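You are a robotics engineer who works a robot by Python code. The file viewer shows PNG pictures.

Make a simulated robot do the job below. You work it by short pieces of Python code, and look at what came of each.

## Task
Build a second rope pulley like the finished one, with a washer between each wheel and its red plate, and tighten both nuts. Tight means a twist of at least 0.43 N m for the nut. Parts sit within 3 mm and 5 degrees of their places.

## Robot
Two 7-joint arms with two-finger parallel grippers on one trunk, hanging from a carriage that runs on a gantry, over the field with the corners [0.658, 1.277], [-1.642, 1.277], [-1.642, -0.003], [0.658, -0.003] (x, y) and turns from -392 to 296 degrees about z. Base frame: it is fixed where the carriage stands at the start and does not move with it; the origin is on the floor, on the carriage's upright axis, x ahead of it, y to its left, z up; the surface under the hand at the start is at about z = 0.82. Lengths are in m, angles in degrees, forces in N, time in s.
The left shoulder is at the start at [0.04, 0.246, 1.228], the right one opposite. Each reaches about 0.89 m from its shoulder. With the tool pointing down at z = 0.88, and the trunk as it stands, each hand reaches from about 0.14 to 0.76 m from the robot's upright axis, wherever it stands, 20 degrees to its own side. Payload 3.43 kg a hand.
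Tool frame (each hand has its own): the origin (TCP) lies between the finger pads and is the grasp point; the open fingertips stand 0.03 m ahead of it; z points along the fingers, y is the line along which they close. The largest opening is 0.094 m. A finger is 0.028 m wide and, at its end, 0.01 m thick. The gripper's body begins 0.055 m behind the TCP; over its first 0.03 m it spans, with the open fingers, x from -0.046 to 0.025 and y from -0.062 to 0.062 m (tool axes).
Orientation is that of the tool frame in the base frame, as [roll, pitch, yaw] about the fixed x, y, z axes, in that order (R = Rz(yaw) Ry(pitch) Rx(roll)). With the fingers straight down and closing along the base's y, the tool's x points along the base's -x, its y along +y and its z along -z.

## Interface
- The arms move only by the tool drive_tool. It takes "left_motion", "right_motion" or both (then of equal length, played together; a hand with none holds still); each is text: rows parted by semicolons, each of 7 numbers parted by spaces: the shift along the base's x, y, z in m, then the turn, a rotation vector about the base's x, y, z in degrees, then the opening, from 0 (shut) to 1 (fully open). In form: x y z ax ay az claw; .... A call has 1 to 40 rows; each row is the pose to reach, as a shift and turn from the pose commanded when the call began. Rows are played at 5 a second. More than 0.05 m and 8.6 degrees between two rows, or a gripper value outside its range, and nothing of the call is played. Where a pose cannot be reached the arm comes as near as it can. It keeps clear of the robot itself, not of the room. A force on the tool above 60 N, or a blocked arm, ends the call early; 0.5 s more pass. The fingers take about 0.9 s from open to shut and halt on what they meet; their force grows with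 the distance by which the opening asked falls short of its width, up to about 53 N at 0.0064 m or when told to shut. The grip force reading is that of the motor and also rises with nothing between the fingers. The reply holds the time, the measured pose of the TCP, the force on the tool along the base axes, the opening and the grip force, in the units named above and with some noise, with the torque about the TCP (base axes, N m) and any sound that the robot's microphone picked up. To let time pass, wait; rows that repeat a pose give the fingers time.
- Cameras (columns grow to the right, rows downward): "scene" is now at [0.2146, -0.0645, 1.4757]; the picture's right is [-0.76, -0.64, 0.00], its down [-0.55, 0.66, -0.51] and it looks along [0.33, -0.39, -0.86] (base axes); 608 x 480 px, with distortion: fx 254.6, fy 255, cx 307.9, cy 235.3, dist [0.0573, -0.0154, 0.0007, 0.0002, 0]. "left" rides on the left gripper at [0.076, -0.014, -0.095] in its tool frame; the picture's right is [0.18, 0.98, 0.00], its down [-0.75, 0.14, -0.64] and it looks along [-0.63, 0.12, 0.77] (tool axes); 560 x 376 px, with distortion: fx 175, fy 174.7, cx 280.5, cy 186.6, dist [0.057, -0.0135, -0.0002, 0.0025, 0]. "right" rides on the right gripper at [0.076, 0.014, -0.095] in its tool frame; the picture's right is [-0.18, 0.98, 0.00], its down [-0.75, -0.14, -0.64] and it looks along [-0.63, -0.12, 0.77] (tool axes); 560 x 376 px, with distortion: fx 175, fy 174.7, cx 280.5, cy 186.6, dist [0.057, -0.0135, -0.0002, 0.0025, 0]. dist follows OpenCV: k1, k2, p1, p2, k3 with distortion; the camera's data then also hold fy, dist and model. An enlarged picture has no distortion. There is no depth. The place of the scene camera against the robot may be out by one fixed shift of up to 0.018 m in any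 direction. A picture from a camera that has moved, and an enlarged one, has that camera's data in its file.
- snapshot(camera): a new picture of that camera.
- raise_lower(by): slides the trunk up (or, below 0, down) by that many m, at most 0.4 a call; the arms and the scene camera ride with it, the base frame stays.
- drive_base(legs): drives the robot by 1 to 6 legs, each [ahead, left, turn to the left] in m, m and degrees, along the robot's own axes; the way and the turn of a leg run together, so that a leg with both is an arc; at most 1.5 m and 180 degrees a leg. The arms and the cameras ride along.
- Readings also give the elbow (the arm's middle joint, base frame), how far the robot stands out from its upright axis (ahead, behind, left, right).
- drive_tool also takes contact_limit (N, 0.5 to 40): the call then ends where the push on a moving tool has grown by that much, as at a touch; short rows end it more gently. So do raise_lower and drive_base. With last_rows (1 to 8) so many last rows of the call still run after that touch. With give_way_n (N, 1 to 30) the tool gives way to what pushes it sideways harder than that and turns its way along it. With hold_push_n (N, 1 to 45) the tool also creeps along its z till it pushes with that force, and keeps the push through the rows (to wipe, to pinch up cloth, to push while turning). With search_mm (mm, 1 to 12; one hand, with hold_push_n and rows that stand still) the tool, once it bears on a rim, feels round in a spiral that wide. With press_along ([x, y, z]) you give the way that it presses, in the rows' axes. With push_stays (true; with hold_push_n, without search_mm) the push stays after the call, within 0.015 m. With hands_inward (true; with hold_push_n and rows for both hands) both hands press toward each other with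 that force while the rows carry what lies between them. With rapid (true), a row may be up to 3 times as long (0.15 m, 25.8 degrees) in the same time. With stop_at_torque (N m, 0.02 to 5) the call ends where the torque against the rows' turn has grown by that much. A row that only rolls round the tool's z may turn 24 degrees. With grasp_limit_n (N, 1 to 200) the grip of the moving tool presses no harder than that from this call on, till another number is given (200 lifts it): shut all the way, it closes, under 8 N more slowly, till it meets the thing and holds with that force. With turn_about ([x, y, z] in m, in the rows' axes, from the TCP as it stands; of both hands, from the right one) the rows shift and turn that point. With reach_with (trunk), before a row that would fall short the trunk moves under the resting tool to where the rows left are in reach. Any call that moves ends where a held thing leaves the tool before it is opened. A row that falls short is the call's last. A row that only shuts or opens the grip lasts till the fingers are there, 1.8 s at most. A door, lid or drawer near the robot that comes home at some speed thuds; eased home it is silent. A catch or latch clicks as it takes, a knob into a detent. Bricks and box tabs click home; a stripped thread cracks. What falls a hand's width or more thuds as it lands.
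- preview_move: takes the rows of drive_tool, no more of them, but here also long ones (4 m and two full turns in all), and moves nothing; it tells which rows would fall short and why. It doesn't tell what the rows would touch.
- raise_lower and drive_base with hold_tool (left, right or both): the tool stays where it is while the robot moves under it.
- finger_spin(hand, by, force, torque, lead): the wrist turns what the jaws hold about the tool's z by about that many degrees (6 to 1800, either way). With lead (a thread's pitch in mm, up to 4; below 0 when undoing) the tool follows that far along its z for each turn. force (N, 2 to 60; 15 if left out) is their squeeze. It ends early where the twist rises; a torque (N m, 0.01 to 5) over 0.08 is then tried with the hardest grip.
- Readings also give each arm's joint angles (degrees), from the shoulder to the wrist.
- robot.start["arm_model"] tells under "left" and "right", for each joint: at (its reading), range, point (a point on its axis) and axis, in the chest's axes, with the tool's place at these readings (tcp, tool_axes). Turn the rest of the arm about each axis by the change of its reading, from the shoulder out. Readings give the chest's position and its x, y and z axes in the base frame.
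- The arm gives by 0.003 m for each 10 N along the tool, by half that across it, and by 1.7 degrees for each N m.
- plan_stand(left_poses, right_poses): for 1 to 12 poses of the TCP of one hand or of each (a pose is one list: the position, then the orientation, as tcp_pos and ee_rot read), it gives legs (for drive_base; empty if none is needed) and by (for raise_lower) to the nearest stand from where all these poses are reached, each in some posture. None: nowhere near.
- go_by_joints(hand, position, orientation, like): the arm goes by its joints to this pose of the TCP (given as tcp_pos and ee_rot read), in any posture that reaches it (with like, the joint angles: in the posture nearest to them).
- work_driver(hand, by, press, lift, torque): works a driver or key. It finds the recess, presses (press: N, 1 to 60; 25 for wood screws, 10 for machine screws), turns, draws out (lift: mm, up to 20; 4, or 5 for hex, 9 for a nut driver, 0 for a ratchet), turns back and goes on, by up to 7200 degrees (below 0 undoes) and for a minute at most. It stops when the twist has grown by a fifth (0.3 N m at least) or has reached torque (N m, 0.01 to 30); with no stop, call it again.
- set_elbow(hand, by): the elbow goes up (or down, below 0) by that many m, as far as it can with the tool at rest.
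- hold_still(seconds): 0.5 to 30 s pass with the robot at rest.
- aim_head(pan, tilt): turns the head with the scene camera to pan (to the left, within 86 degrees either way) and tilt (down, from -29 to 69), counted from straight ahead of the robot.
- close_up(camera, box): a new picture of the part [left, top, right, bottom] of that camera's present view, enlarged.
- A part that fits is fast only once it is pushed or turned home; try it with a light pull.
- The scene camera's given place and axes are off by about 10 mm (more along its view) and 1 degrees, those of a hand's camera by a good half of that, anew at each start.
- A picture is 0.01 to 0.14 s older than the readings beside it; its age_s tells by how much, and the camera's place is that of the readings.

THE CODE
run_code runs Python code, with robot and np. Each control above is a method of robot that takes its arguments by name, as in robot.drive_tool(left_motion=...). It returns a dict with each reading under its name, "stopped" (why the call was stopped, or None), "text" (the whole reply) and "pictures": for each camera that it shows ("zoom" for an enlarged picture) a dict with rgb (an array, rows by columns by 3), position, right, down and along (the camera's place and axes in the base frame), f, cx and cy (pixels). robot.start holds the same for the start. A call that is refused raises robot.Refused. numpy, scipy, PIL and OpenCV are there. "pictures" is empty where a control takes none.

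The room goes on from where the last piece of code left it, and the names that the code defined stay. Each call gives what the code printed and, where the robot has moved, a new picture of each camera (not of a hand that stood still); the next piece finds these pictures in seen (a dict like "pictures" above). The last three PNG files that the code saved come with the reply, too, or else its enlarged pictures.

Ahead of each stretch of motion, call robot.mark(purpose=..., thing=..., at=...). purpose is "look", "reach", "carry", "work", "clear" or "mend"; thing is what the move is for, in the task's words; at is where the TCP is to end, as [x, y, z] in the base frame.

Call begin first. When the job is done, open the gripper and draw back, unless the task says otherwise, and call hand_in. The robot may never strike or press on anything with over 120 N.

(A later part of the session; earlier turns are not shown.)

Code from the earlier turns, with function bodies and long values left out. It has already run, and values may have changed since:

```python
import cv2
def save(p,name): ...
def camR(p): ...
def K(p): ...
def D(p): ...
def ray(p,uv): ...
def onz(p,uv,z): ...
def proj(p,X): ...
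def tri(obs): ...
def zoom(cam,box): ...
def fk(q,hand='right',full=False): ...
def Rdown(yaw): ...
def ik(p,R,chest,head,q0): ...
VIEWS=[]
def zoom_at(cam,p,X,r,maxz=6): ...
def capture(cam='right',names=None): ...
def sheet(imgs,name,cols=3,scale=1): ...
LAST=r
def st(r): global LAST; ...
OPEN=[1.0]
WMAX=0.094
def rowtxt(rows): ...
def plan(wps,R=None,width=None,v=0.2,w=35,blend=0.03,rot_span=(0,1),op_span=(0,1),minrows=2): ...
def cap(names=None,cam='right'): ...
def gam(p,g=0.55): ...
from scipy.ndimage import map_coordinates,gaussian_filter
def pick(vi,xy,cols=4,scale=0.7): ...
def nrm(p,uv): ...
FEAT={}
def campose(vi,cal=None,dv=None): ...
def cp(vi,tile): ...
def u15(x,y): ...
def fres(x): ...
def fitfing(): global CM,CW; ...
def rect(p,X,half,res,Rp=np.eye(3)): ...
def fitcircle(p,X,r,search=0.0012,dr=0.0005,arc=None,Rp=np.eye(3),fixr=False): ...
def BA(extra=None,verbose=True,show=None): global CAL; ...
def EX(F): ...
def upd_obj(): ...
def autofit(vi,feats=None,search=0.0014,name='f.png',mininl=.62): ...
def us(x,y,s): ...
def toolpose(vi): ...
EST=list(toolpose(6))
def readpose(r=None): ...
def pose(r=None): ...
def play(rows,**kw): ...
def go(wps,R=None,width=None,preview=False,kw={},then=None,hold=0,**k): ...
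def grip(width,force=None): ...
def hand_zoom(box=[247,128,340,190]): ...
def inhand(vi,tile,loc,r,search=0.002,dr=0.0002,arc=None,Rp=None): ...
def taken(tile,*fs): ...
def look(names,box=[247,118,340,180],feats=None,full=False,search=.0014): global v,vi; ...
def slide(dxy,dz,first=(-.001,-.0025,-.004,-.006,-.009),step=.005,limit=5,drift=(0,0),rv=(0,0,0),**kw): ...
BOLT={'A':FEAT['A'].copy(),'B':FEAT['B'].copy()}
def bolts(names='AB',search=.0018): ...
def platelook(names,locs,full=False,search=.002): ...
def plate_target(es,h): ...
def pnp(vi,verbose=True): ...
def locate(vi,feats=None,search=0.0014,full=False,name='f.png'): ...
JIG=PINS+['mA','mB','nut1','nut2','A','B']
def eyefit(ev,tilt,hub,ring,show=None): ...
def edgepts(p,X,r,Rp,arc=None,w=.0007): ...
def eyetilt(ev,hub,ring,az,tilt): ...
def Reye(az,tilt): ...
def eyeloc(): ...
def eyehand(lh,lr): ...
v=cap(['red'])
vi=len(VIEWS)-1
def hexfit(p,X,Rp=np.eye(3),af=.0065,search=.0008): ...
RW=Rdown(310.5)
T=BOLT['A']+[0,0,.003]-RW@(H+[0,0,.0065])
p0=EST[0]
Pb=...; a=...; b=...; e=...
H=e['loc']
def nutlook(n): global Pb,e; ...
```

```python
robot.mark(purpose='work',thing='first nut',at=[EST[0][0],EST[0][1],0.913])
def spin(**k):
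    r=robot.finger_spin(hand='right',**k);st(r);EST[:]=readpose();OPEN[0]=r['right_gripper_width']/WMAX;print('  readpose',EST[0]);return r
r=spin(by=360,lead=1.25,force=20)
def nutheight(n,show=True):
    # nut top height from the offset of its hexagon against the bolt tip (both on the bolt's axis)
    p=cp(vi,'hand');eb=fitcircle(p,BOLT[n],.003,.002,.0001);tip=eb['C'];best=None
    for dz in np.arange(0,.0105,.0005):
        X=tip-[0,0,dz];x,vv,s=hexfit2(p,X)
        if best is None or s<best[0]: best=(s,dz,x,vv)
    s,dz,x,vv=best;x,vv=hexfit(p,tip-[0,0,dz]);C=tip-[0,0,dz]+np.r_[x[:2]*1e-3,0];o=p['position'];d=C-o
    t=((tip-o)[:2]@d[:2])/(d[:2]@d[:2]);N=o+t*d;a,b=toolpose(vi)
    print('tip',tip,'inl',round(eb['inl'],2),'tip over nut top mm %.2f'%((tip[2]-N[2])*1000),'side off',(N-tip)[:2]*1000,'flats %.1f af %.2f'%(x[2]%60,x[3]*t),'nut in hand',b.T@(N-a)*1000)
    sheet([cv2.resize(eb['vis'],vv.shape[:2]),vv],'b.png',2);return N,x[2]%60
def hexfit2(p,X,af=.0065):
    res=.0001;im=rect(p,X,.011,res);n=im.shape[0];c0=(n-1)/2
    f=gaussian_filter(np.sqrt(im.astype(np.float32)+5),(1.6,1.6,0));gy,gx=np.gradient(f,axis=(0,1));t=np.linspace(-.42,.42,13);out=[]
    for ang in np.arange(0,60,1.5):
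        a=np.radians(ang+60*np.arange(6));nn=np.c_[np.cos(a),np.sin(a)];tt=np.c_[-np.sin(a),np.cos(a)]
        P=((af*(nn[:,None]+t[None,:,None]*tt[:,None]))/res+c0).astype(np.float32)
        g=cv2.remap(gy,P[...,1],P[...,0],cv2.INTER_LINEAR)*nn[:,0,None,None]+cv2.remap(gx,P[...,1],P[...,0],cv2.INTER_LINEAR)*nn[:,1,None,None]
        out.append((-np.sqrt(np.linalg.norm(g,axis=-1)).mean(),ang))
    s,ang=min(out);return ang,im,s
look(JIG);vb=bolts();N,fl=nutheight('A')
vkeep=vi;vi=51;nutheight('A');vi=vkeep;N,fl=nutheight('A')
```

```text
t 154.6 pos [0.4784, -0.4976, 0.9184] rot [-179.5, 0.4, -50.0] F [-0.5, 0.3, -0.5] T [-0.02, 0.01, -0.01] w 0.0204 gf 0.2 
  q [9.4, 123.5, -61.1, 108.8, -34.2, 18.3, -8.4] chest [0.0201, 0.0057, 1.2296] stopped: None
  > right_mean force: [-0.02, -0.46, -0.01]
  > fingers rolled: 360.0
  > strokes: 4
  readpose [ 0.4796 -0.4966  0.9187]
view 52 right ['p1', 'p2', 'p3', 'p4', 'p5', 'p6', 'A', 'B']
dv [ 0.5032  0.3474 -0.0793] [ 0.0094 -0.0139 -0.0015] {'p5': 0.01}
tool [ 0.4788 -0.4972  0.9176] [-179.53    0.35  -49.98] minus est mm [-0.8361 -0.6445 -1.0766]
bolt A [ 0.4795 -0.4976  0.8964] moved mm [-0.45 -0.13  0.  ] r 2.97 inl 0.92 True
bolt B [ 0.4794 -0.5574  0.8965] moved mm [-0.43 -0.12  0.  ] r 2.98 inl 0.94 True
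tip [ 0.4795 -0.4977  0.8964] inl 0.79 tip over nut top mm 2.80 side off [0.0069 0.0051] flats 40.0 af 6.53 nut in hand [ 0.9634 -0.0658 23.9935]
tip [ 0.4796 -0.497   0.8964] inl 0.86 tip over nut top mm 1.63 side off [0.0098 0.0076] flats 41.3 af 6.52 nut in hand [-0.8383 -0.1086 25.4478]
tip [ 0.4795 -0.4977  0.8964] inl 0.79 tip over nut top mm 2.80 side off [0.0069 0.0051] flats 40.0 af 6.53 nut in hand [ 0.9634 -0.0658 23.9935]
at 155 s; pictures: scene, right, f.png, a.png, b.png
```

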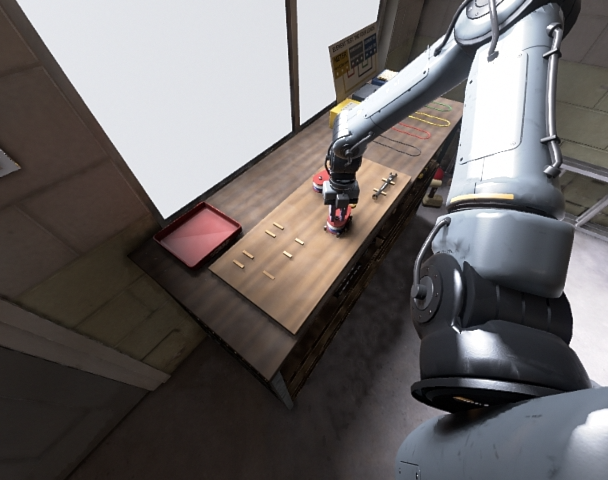

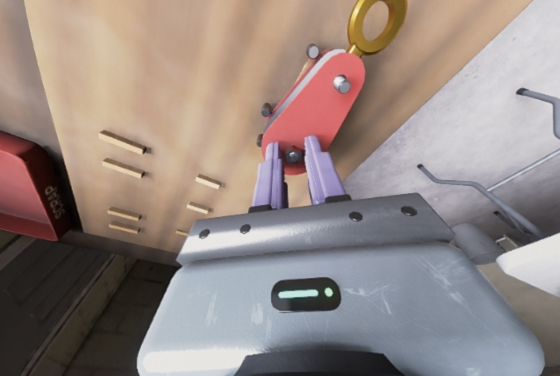

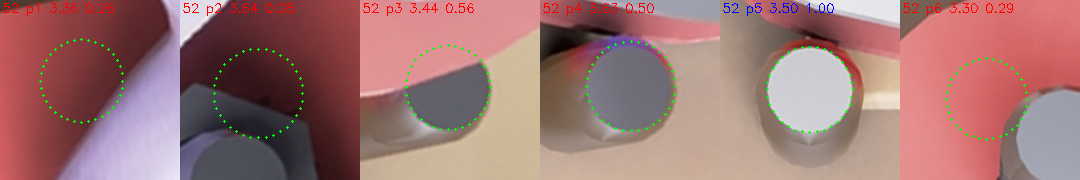

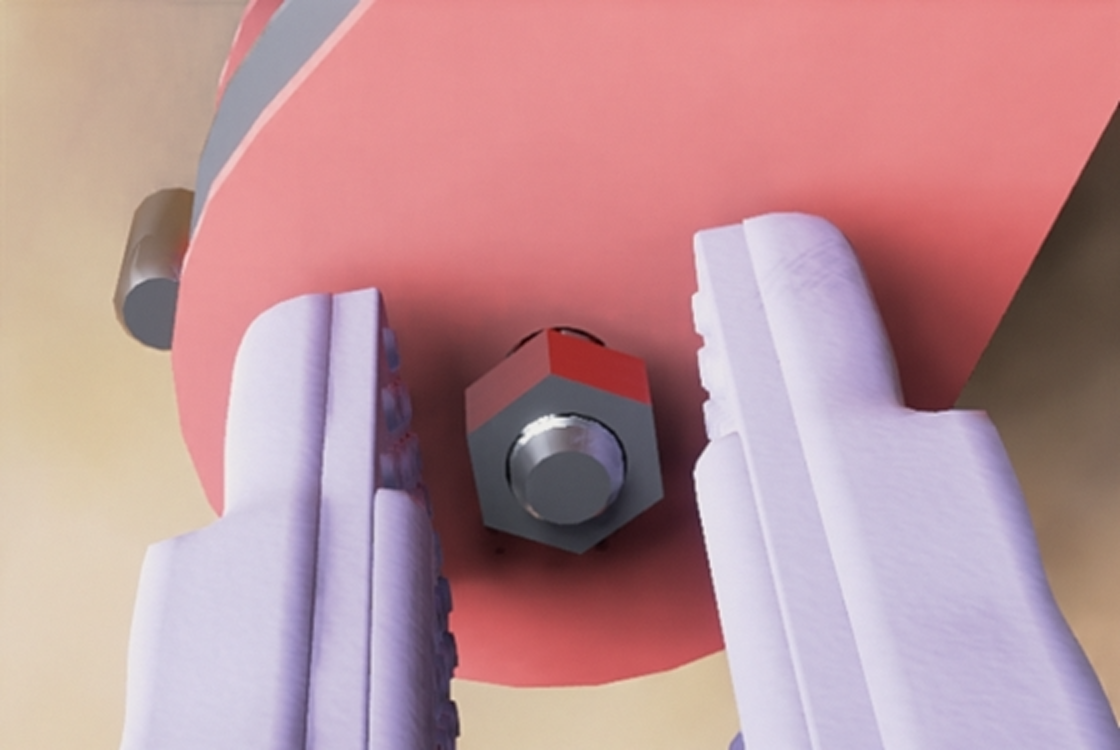

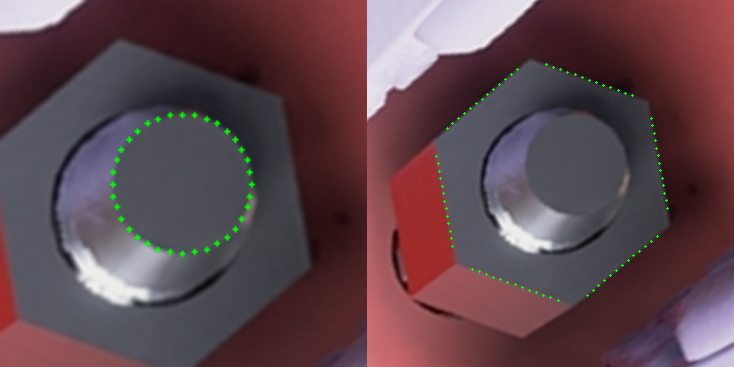

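```python
def reloc(fs=('p3','p4','p5')):
    autofit(vi,list(fs),.0007,'f.png',mininl=.45);pnp(vi);EST[:]=toolpose(vi);print('tool',EST[0])
reloc();bolts();N,fl=nutheight('A')
zin=EST[0][2]-N[2];lead=float(np.clip(1.25-(25.5-zin*1000)/4.0,0.9,1.25));print(zin,lead)
r=spin(by=1440,lead=lead,force=20)
look(JIG);reloc();vb=bolts();N,fl=nutheight('A')
```

```text
dv [0.6296 0.2953 0.1835] [ 0.009  -0.0132 -0.0633] {'p5': 0.08, 'p3': 0.04, 'p4': 0.19}
tool [ 0.479  -0.4972  0.9179]
bolt A [ 0.4796 -0.4975  0.8964] moved mm [-0.35 -0.    0.  ] r 2.98 inl 0.92 True
bolt B [ 0.4794 -0.5574  0.8965] moved mm [-0.4  -0.11  0.  ] r 2.98 inl 0.94 True
tip [ 0.4796 -0.4975  0.8964] inl 0.79 tip over nut top mm 2.82 side off [0.0038 0.0029] flats 40.0 af 6.54 nut in hand [ 0.7996 -0.0715 24.2695]
0.024272545341256557 0.9431363353141391
t 209.8 pos [0.4795, -0.4977, 0.9121] rot [-179.7, 0.6, -107.1] F [0.2, -0.6, 0.5] T [0.02, -0.01, 0.0] w 0.0208 gf 0.0 
  q [21.0, 119.5, -64.8, 107.7, -43.3, 15.3, 44.6] chest [0.0201, 0.0057, 1.2296] stopped: it turns too hard, or the strokes slip, at about 0.32 N m
  > right_mean force: [0.48, -0.25, -0.1]
  > fingers rolled: 1077.0
  > strokes: 10
  > stopped: it turns too hard, or the strokes slip, at about 0.32 N m
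  readpose [ 0.4808 -0.4966  0.9134]
view 53 right ['p1', 'p2', 'p3', 'p4', 'p5', 'p6', 'A', 'B']
dv [-0.2464  1.1653 -1.2028] [ 0.023   0.0116 -0.0204] {'p1': 0.04, 'p6': 0.03, 'p5': 0.04}
tool [ 0.4804 -0.4974  0.9133] [-179.78    0.6  -107.15] minus est mm [-0.3809 -0.8266 -0.1018]
dv [-0.266   1.1388 -1.1524] [ 0.0312  0.006  -0.0412] {'p1': 0.04, 'p6': 0.03, 'p5': 0.07, 'p3': 0.62}
tool [ 0.4804 -0.4974  0.9133]
bolt A [ 0.4808 -0.4971  0.8964] moved mm [0.91 0.35 0.  ] r 2.94 inl 0.82 True
bolt B [ 0.4788 -0.557   0.8965] moved mm [-0.99  0.29  0.  ] r 3.00 inl 1.00 True
tip [ 0.4808 -0.4972  0.8964] inl 0.67 tip over nut top mm 6.41 side off [ 0.0098 -0.0036] flats 53.0 af 6.52 nut in hand [-0.0881 -0.2313 23.3293]
at 210 s; pictures: scene, right, a.png, f.png, b.png
```

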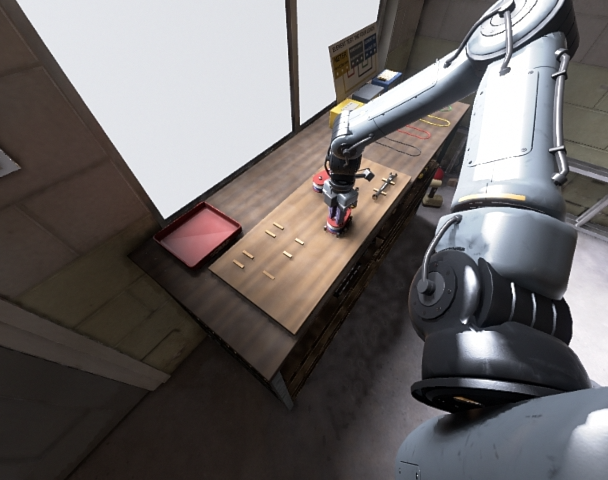

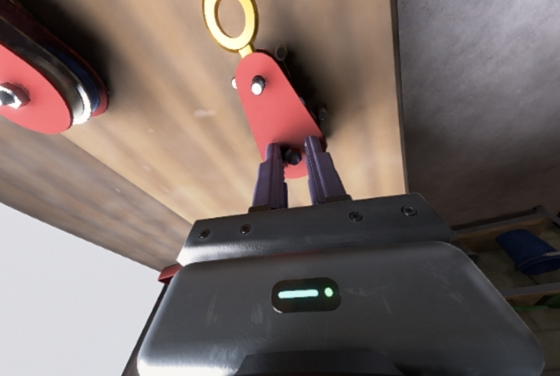

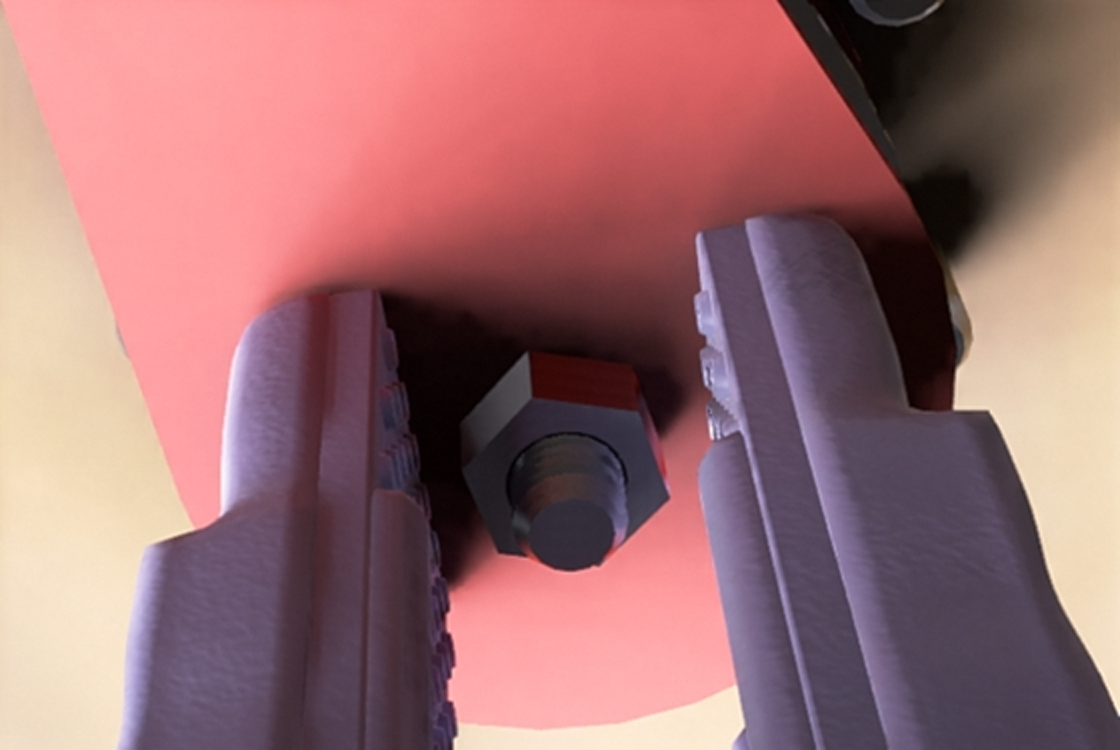

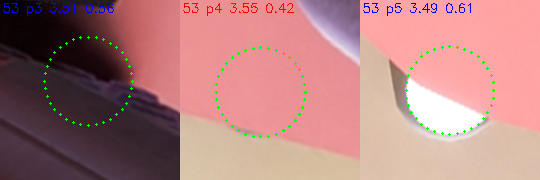

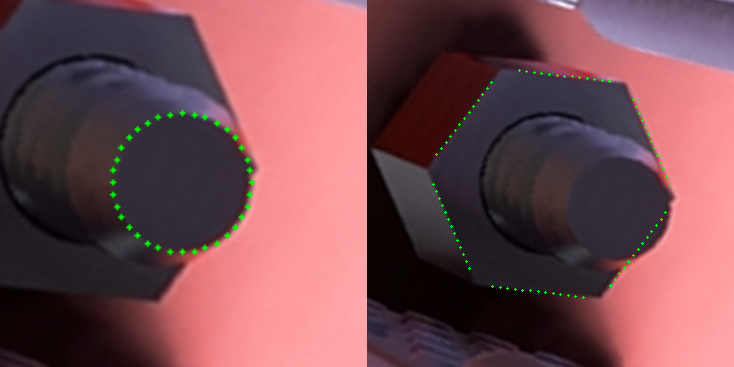

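```python
print(LAST['text'][-400:])
def nuth(k,tile,tip0):
    p=cp(k,tile);eb=fitcircle(p,tip0,.003,.002,.0001);tip=eb['C'];best=None
    for dz in np.arange(0,.0105,.00025):
        x,vv,s=hexfit2(p,tip-[0,0,dz])
        if best is None or s<best[0]: best=(s,dz)
    dz=best[1];x,vv=hexfit(p,tip-[0,0,dz]);C=tip-[0,0,dz]+np.r_[x[:2]*1e-3,0];o=p['position'];d=C-o
    t=((tip-o)[:2]@d[:2])/(d[:2]@d[:2]);N=o+t*d;print(k,tile,'tip over nut %.2f'%((tip[2]-N[2])*1000),x,round(eb['inl'],2));return vv
vis=[nuth(k,t,FEAT[f]) for k,t,f in ((46,'mA','mA'),(47,'mA','mA'),(34,'mA','mA'),(34,'mB','mB'),(6,'model','mA'),(6,'model','mB'))]
sheet(vis,'b.png',6,.7)
eh=fitcircle(cp(49,'hand'),[0.479,-0.4976,0.882],.0045,.001,.0001,arc=[(-140,40)]);print(eh['C'],eh['r'],eh['inl'])
z=zoom_at('scene',robot.snapshot(camera='scene')['pictures']['scene'],[0.46,-0.52,0.88],.03)
sheet([z,gam(v['z']['hand'],.5),v['z']['B'],VIEWS[34]['z']['mA']],'a.png',2,1.3)
```

```text
2548, -0.4978, 1.3682]
trunk travel left (down, up): [-0.542, 0.239]
robot x, y, heading: [0.0201, 0.0065, 24.9]
stands out: [0.581, 0.094, 0.31, 0.721]
chest position: [0.0201, 0.0057, 1.2296]
chest axes: [[0.9061, 0.423, 0.0], [-0.423, 0.9061, 0.0], [0.0, 0.0, 1.0]]
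head pan, tilt: [-80.1, 52.1]
fingers rolled: 1077.0
strokes: 10
stopped: it turns too hard, or the strokes slip, at about 0.32 N m
46 mA tip over nut 6.45 [ 0.0474 -0.0123 30.8152  6.5274] 0.93
47 mA tip over nut 6.25 [ 0.0294 -0.0413 -0.4322  6.5383] 0.4
34 mA tip over nut 6.59 [ 0.2464 -0.1406 29.8116  6.6362] 1.0
34 mB tip over nut 6.58 [-0.1454  0.0642 29.9572  6.5413] 0.81
6 model tip over nut 6.54 [-0.0924  0.0496 30.4203  6.6167] 0.82
6 model tip over nut 6.57 [-0.1088  0.1792 29.553   6.5356] 0.83
[ 0.4794 -0.4977  0.882 ] 0.004510395773173284 0.8888888888888888
at 210 s; pictures: b.png, a.png
```

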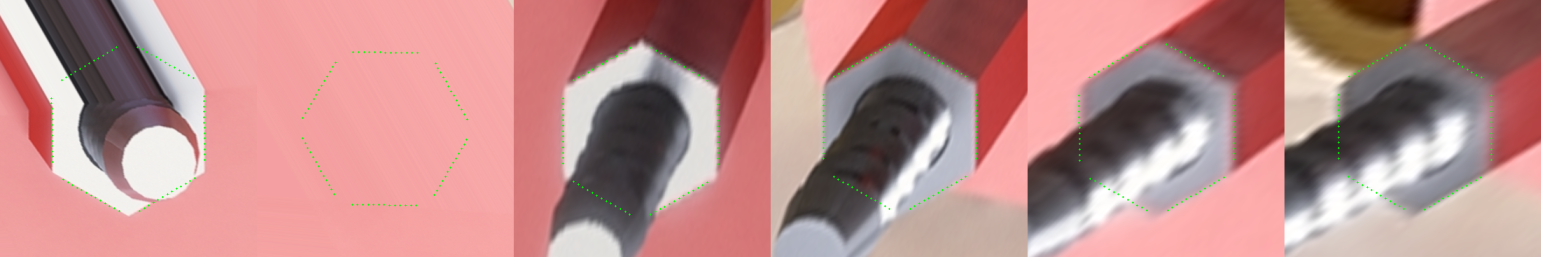

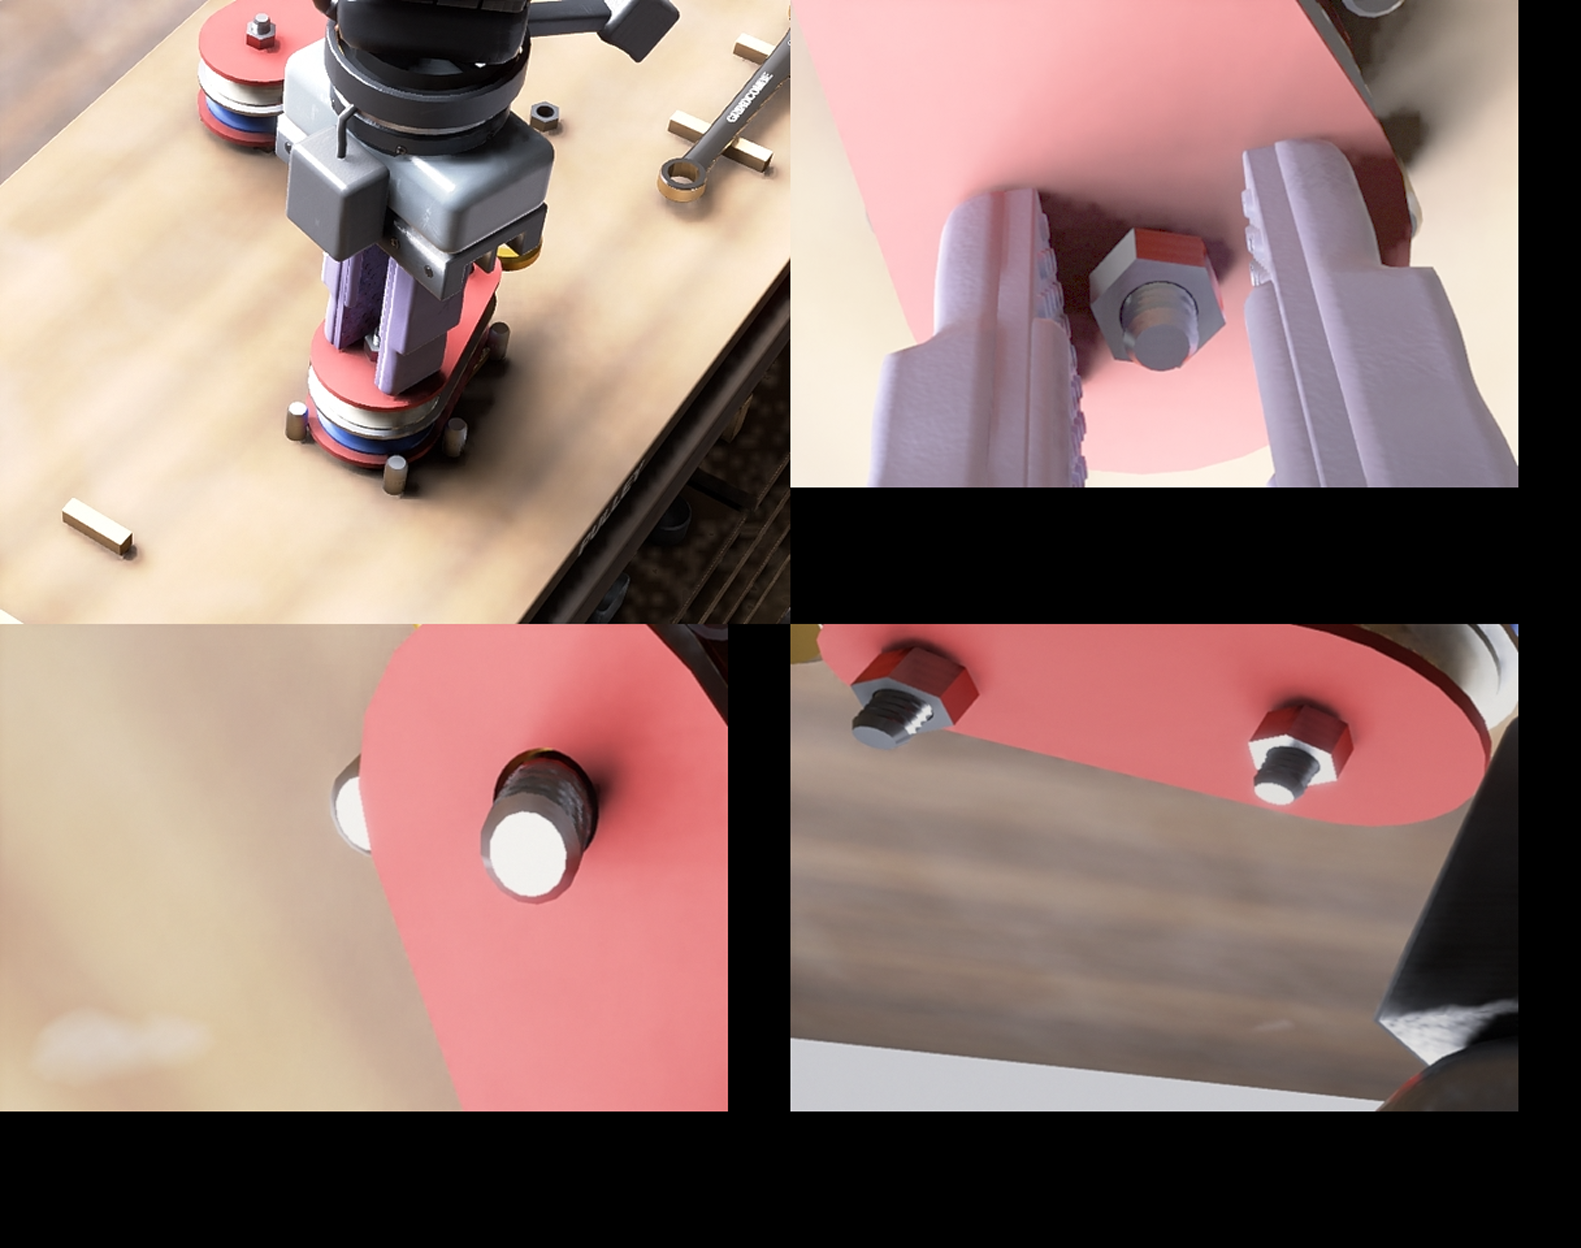

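```python
vis=[]
for k in (49,50):
    pa,pb=cp(k,'hand'),cp(k,'B')
    ea=fitcircle(pa,[0.4793,-0.4976,0.882],.0045,.001,.0001,arc=[(-140,40)] if k==49 else [(-120,15)],fixr=True)
    eb=fitcircle(pb,[0.4797,-0.5576,0.882],.0045,.001,.0001,arc=[(-100,100)],fixr=True);vis+=[ea['vis'],eb['vis']]
    L=np.linalg.norm(ea['C']-eb['C']);oz=pa['position'][2];print(k,ea['C'],eb['C'],L,'plate z',oz-(oz-.882)*.06/L,ea['inl'],eb['inl'])
for k in (50,51,52,53):
    ea=fitcircle(cp(k,'hand'),[0.4797,-0.4974,0.8964],.003,.002,.0001);eb=fitcircle(cp(k,'B'),[0.4793,-0.5573,0.8964],.003,.002,.0001)
    L=np.linalg.norm(ea['C']-eb['C']);oz=cp(k,'B')['position'][2];print(k,L,'tip z',oz-(oz-.8964)*.06/L)
# nut thickness from its front edge
def edge_len(p,top,bot,ztop):
    X=onz(p,top,ztop);o,d=ray(p,bot);t=((X-o)[:2]@d[:2])/(d[:2]@d[:2]);return (ztop-(o+t*d)[2])*1000
print('loose nut',edge_len(cp(48,'hand'),us(555,382,2),us(551.5,339,2),.8441))
print('my nut',edge_len(cp(53,'hand'),us(532,398,2),us(529,352,2),.890))
sheet(vis,'b.png',4,2)
sheet([VIEWS[35]['z']['mB']],'a.png',1,3)
```

```text
49 [ 0.4794 -0.4977  0.882 ] [ 0.4794 -0.5578  0.882 ] 0.060022231742134204 plate z 0.8820569930524578 0.8888888888888888 0.72
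50 [ 0.4788 -0.4975  0.882 ] [ 0.4794 -0.5579  0.882 ] 0.060354373071354196 plate z 0.8828674302966806 0.7058823529411765 0.7
50 0.0601607693182903 tip z 0.8967563141673771
51 0.06034178084634463 tip z 0.8971352786975617
52 0.05989893666830431 tip z 0.8961849908983094
53 0.05986562981675965 tip z 0.8961249501411038
loose nut 6.211476229553536
my nut 6.406505655008554
at 210 s; pictures: b.png, a.png
```

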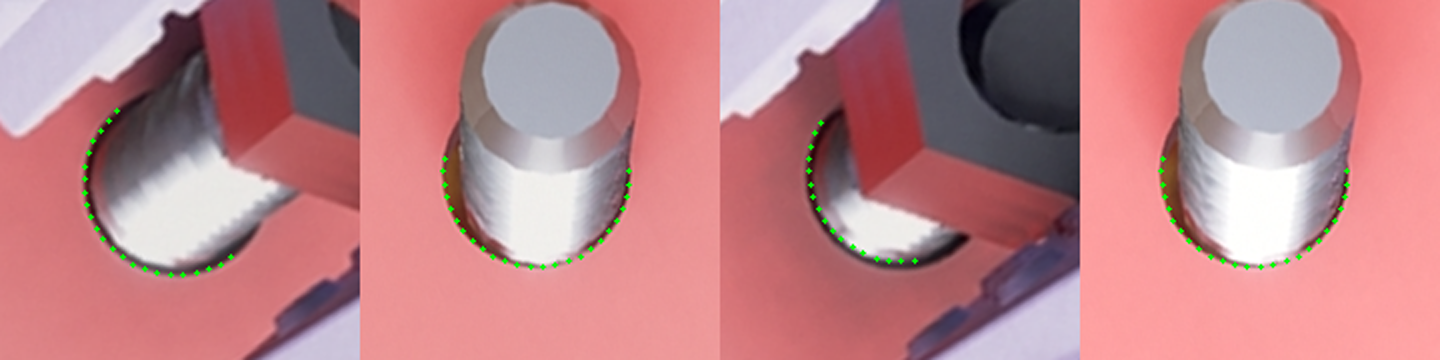

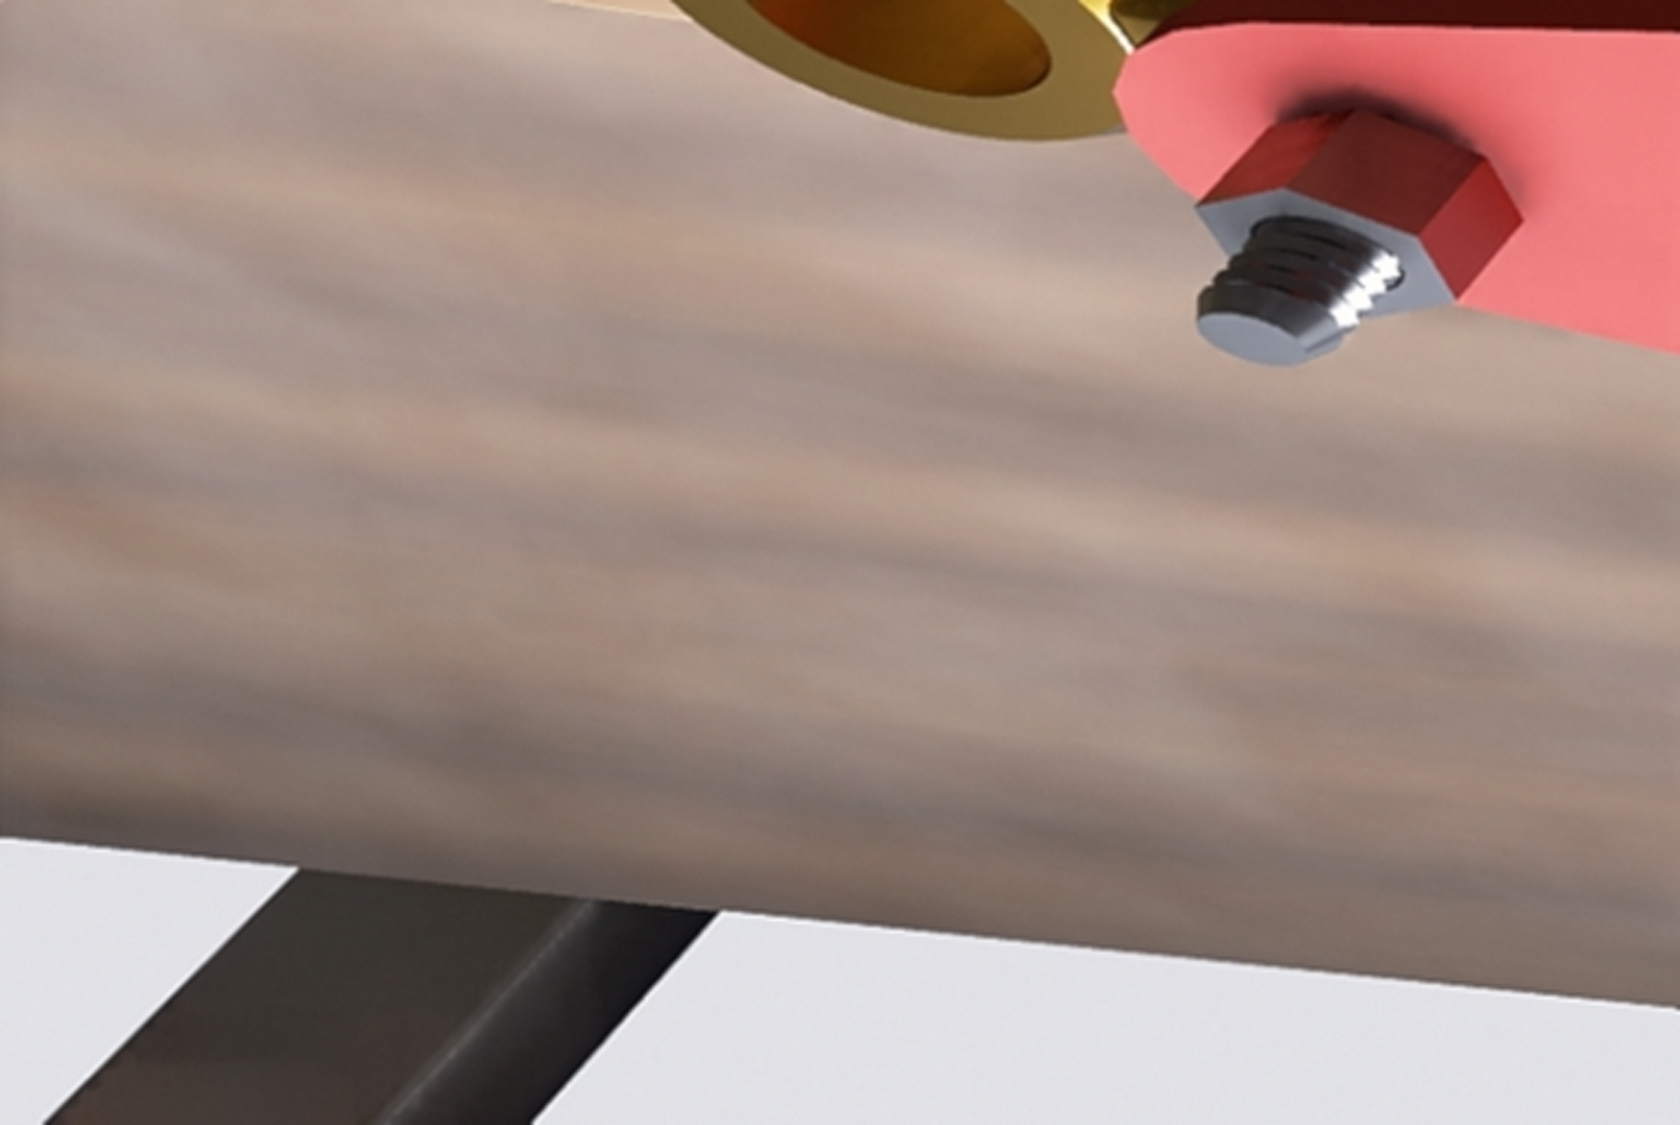

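```python
def outline(A,B,n=160):
    u=(B-A)[:2];u/=np.linalg.norm(u);a0=np.arctan2(u[1],u[0]);th=np.arccos(.014/.06)
    a=a0+np.linspace(th,2*np.pi-th,n);b=a0+np.linspace(-th,th,n//3)
    P1=A[:2]+.029*np.c_[np.cos(a),np.sin(a)];P2=A[:2]+.06*u+.015*np.c_[np.cos(b),np.sin(b)]
    t=np.linspace(0,1,n//2)[:,None]
    return np.vstack([P1,P1[-1]*(1-t)+P2[0]*t,P2,P2[-1]*(1-t)+P1[0]*t])
def zscan(p,A,B,dzs):
    f=gaussian_filter(np.sqrt(p['rgb'].astype(np.float32)+5),(.8,.8,0));gy,gx=np.gradient(f,axis=(0,1));g=np.sqrt((gy**2+gx**2).sum(-1));O=outline(A,B);s=[]
    for dz in dzs:
        uv=proj(p,np.c_[O,np.full(len(O),A[2]-dz)]);s.append(np.sqrt(map_coordinates(g,uv[:,::-1].T,order=1)).mean())
    return np.array(s)
def drawout(p,A,B,dzs,s=2):
    im=cv2.resize(gam(p,.7),None,fx=s,fy=s,interpolation=cv2.INTER_CUBIC);O=outline(A,B)[::3]
    for dz in dzs:
        for u in (proj(p,np.c_[O,np.full(len(O),A[2]-dz)])+.5)*s-.5:
            if abs(u).max()<5000: cv2.circle(im,(int(round(u[0])),int(round(u[1]))),1,(0,255,0),-1)
    return im
dzs=np.arange(.010,.0165,.0001)
for k in (5,6,29,30,31):
    s=zscan(cp(k,'model'),FEAT['mA'],FEAT['mB'],dzs);print(k,dzs[s.argmax()]*1000)
sheet([drawout(cp(6,'model'),FEAT['mA'],FEAT['mB'],[dzs[s.argmax()],.033,.0513],2.5)],'a.png',1)
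print('model nut thickness',edge_len(cp(35,'mB'),us(1418,236,3),us(1482,155,3),FEAT['mB'][2]-.0065))
```

```text
5 13.099999999999982
6 13.099999999999982
29 13.399999999999979
30 13.399999999999979
31 12.599999999999984
model nut thickness 6.370673679166661
at 210 s; pictures: a.png
```

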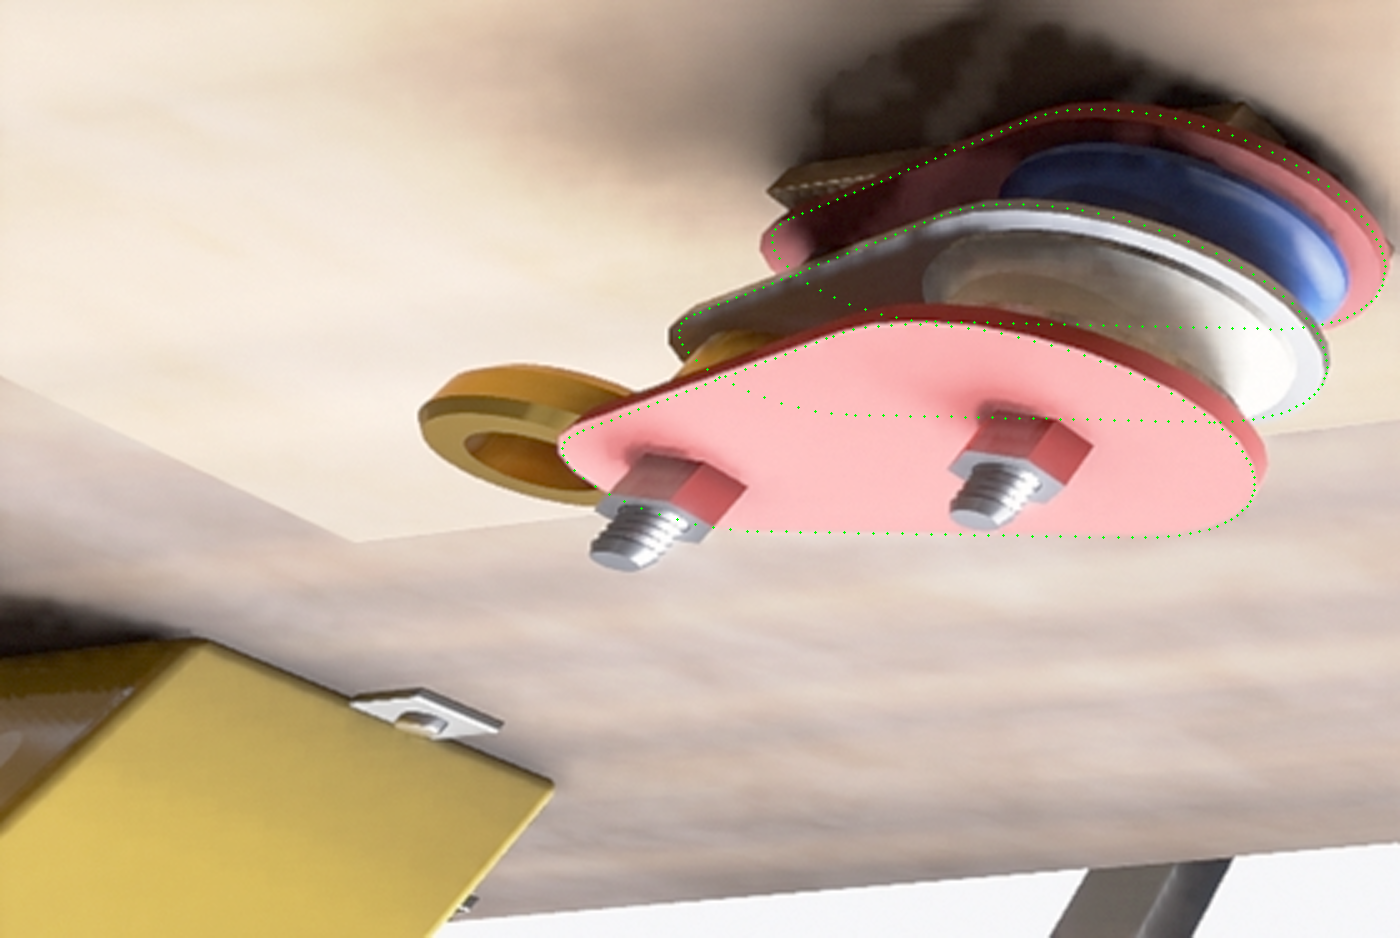

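```python
T=N+[0,0,.0249]
go([T],Rdown(263),v=0.02,w=25,hold=1)
look(JIG);vb=bolts();N,fl=nutheight('A')
def turn(deg,step=1.5,tq=None,lead=1.25,hold=0):
    n=int(np.ceil(abs(deg)/step));ax=EST[1][:,2];rows=[np.r_[ax*a/360*lead*1e-3,ax*a,OPEN[0]] for a in np.arange(1,n+1)*deg/n]
    rows+=[rows[-1]]*hold
    return play(rows,**({} if tq is None else dict(stop_at_torque=tq)))
```

```text
t 210.7 pos [0.4813, -0.4983, 0.9152] rot [180.0, 0.1, -97.1] F [-0.4, 0.4, -0.5] T [0.02, 0.02, 0.04] w 0.0208 gf 0.1 
  q [18.9, 119.9, -63.4, 107.7, -43.0, 15.8, 35.2] chest [0.0201, 0.0057, 1.2296] stopped: None
  > right joints allow a turn about the tool's z of: [140.0, -240.0]
  est [ 0.4808 -0.4972  0.9149] readpose [ 0.4816 -0.4969  0.9157]
view 54 right ['p1', 'p2', 'p3', 'p4', 'p5', 'p6', 'A', 'B']
dv [-0.0881  0.0903 -0.1518] [ 0.0085  0.0087 -0.0255] {'p5': 0.05, 'p6': 0.03, 'p1': 0.03}
tool [ 0.4807 -0.4969  0.9153] [-179.94    0.14  -97.1 ] minus est mm [-0.0865  0.3008  0.3602]
bolt A [ 0.4807 -0.4971  0.8964] moved mm [0.8  0.41 0.  ] r 2.95 inl 0.88 True
bolt B [ 0.4787 -0.5569  0.8965] moved mm [-1.1   0.41  0.  ] r 3.00 inl 1.00 True
tip [ 0.4807 -0.4971  0.8964] inl 0.9 tip over nut top mm 6.47 side off [ 0.0314 -0.0054] flats 53.4 af 6.52 nut in hand [ 0.2762 -0.008  25.3137]
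at 211 s; pictures: scene, right, f.png, a.png, b.png
```

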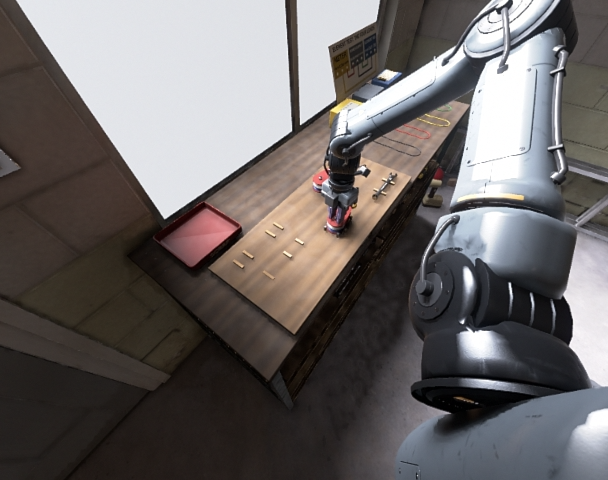

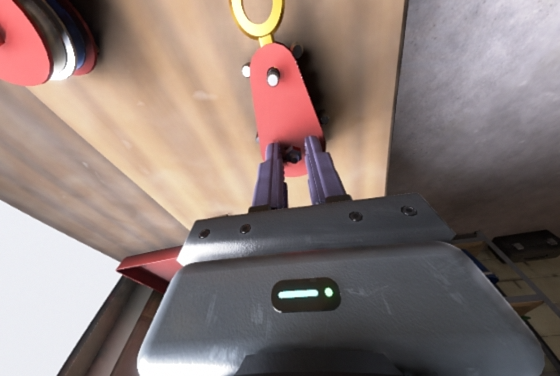

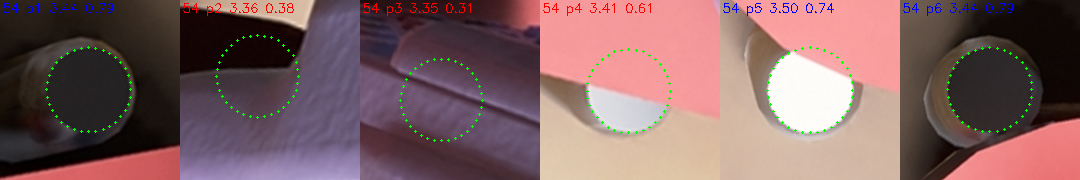

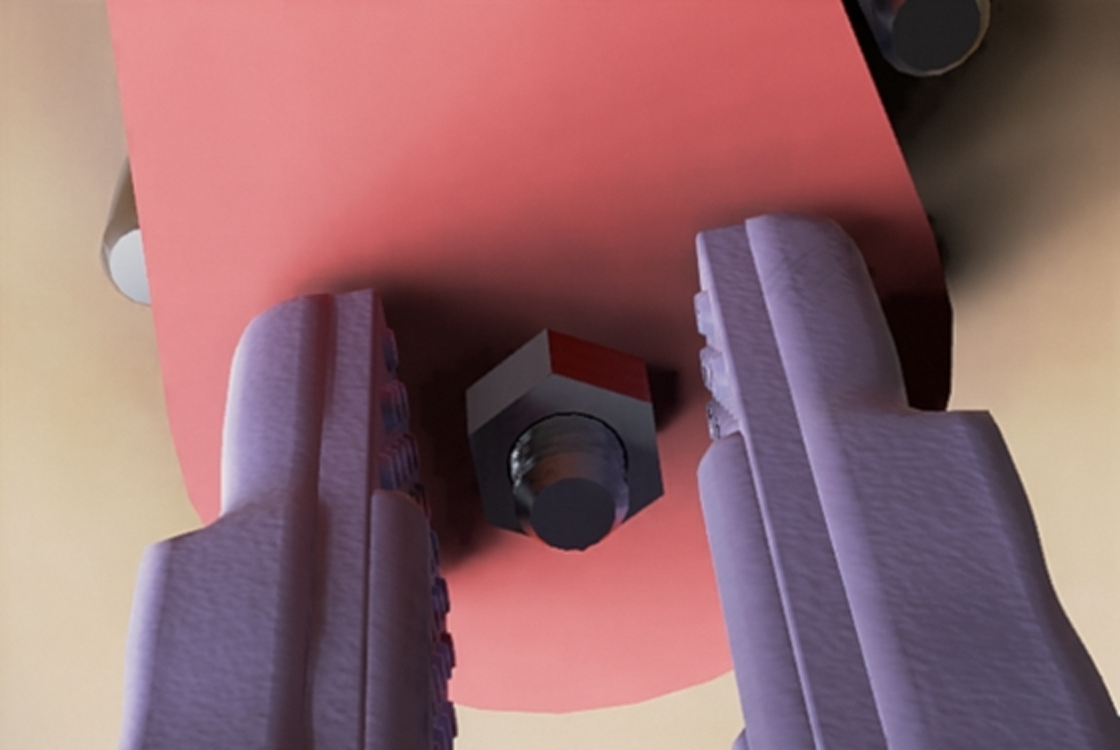

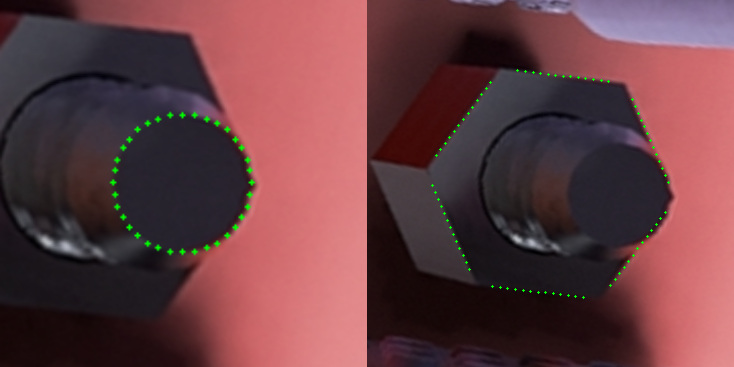

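```python
grip(0,200)
r=turn(24,1.5,0.55)
look(JIG);vb=bolts();N,fl=nutheight('A')
```

```text
t 211.5 pos [0.4811, -0.4983, 0.9153] rot [180.0, 0.1, -97.1] F [0.1, 0.0, 0.2] T [0.01, 0.02, -0.03] w 0.0121 gf 52.9 
  q [19.0, 119.9, -63.4, 107.7, -43.0, 15.8, 35.2] chest [0.0201, 0.0057, 1.2296] stopped: None
  > right_mean force: [0.22, 0.0, 0.12]
  > right joints allow a turn about the tool's z of: [140.0, -240.0]
  est [ 0.4807 -0.4969  0.9153] readpose [ 0.4818 -0.4968  0.9159]
t 216.6 pos [0.4812, -0.4983, 0.9152] rot [-179.8, 0.3, -120.2] F [-0.2, -0.9, -0.2] T [-0.03, -0.02, 0.3] w 0.0134 gf 53.2 
  q [22.9, 118.9, -64.9, 107.6, -45.7, 14.8, 57.2] chest [0.0201, 0.0057, 1.2296] stopped: None
  > right joints allow a turn about the tool's z of: [120.0, -260.0]
  est [ 0.4807 -0.4969  0.9152] readpose [ 0.4815 -0.4963  0.9154]
view 55 right ['p1', 'p2', 'p3', 'p4', 'p5', 'p6', 'mA', 'A', 'B']
dv [-0.1328  0.1801  0.4409] [-0.028  -0.0343  0.0024] {'mA': 0.02, 'p1': 0.04, 'p6': 0.02, 'p2': 0.06}
tool [ 0.4807 -0.4971  0.9154] [-179.89    0.34 -120.24] minus est mm [-0.0404 -0.2276  0.2434]
bolt A [ 0.4808 -0.4972  0.8964] moved mm [0.83 0.24 0.  ] r 2.98 inl 0.78 True
bolt B [ 0.4787 -0.5571  0.8965] moved mm [-1.14  0.18  0.  ] r 3.01 inl 1.00 True
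tip [ 0.4807 -0.4973  0.8964] inl 0.78 tip over nut top mm 6.40 side off [-0.0085  0.0056] flats 52.5 af 6.55 nut in hand [ 0.2655 -0.0703 25.403 ]
at 217 s; pictures: scene, right, f.png, a.png, b.png
```

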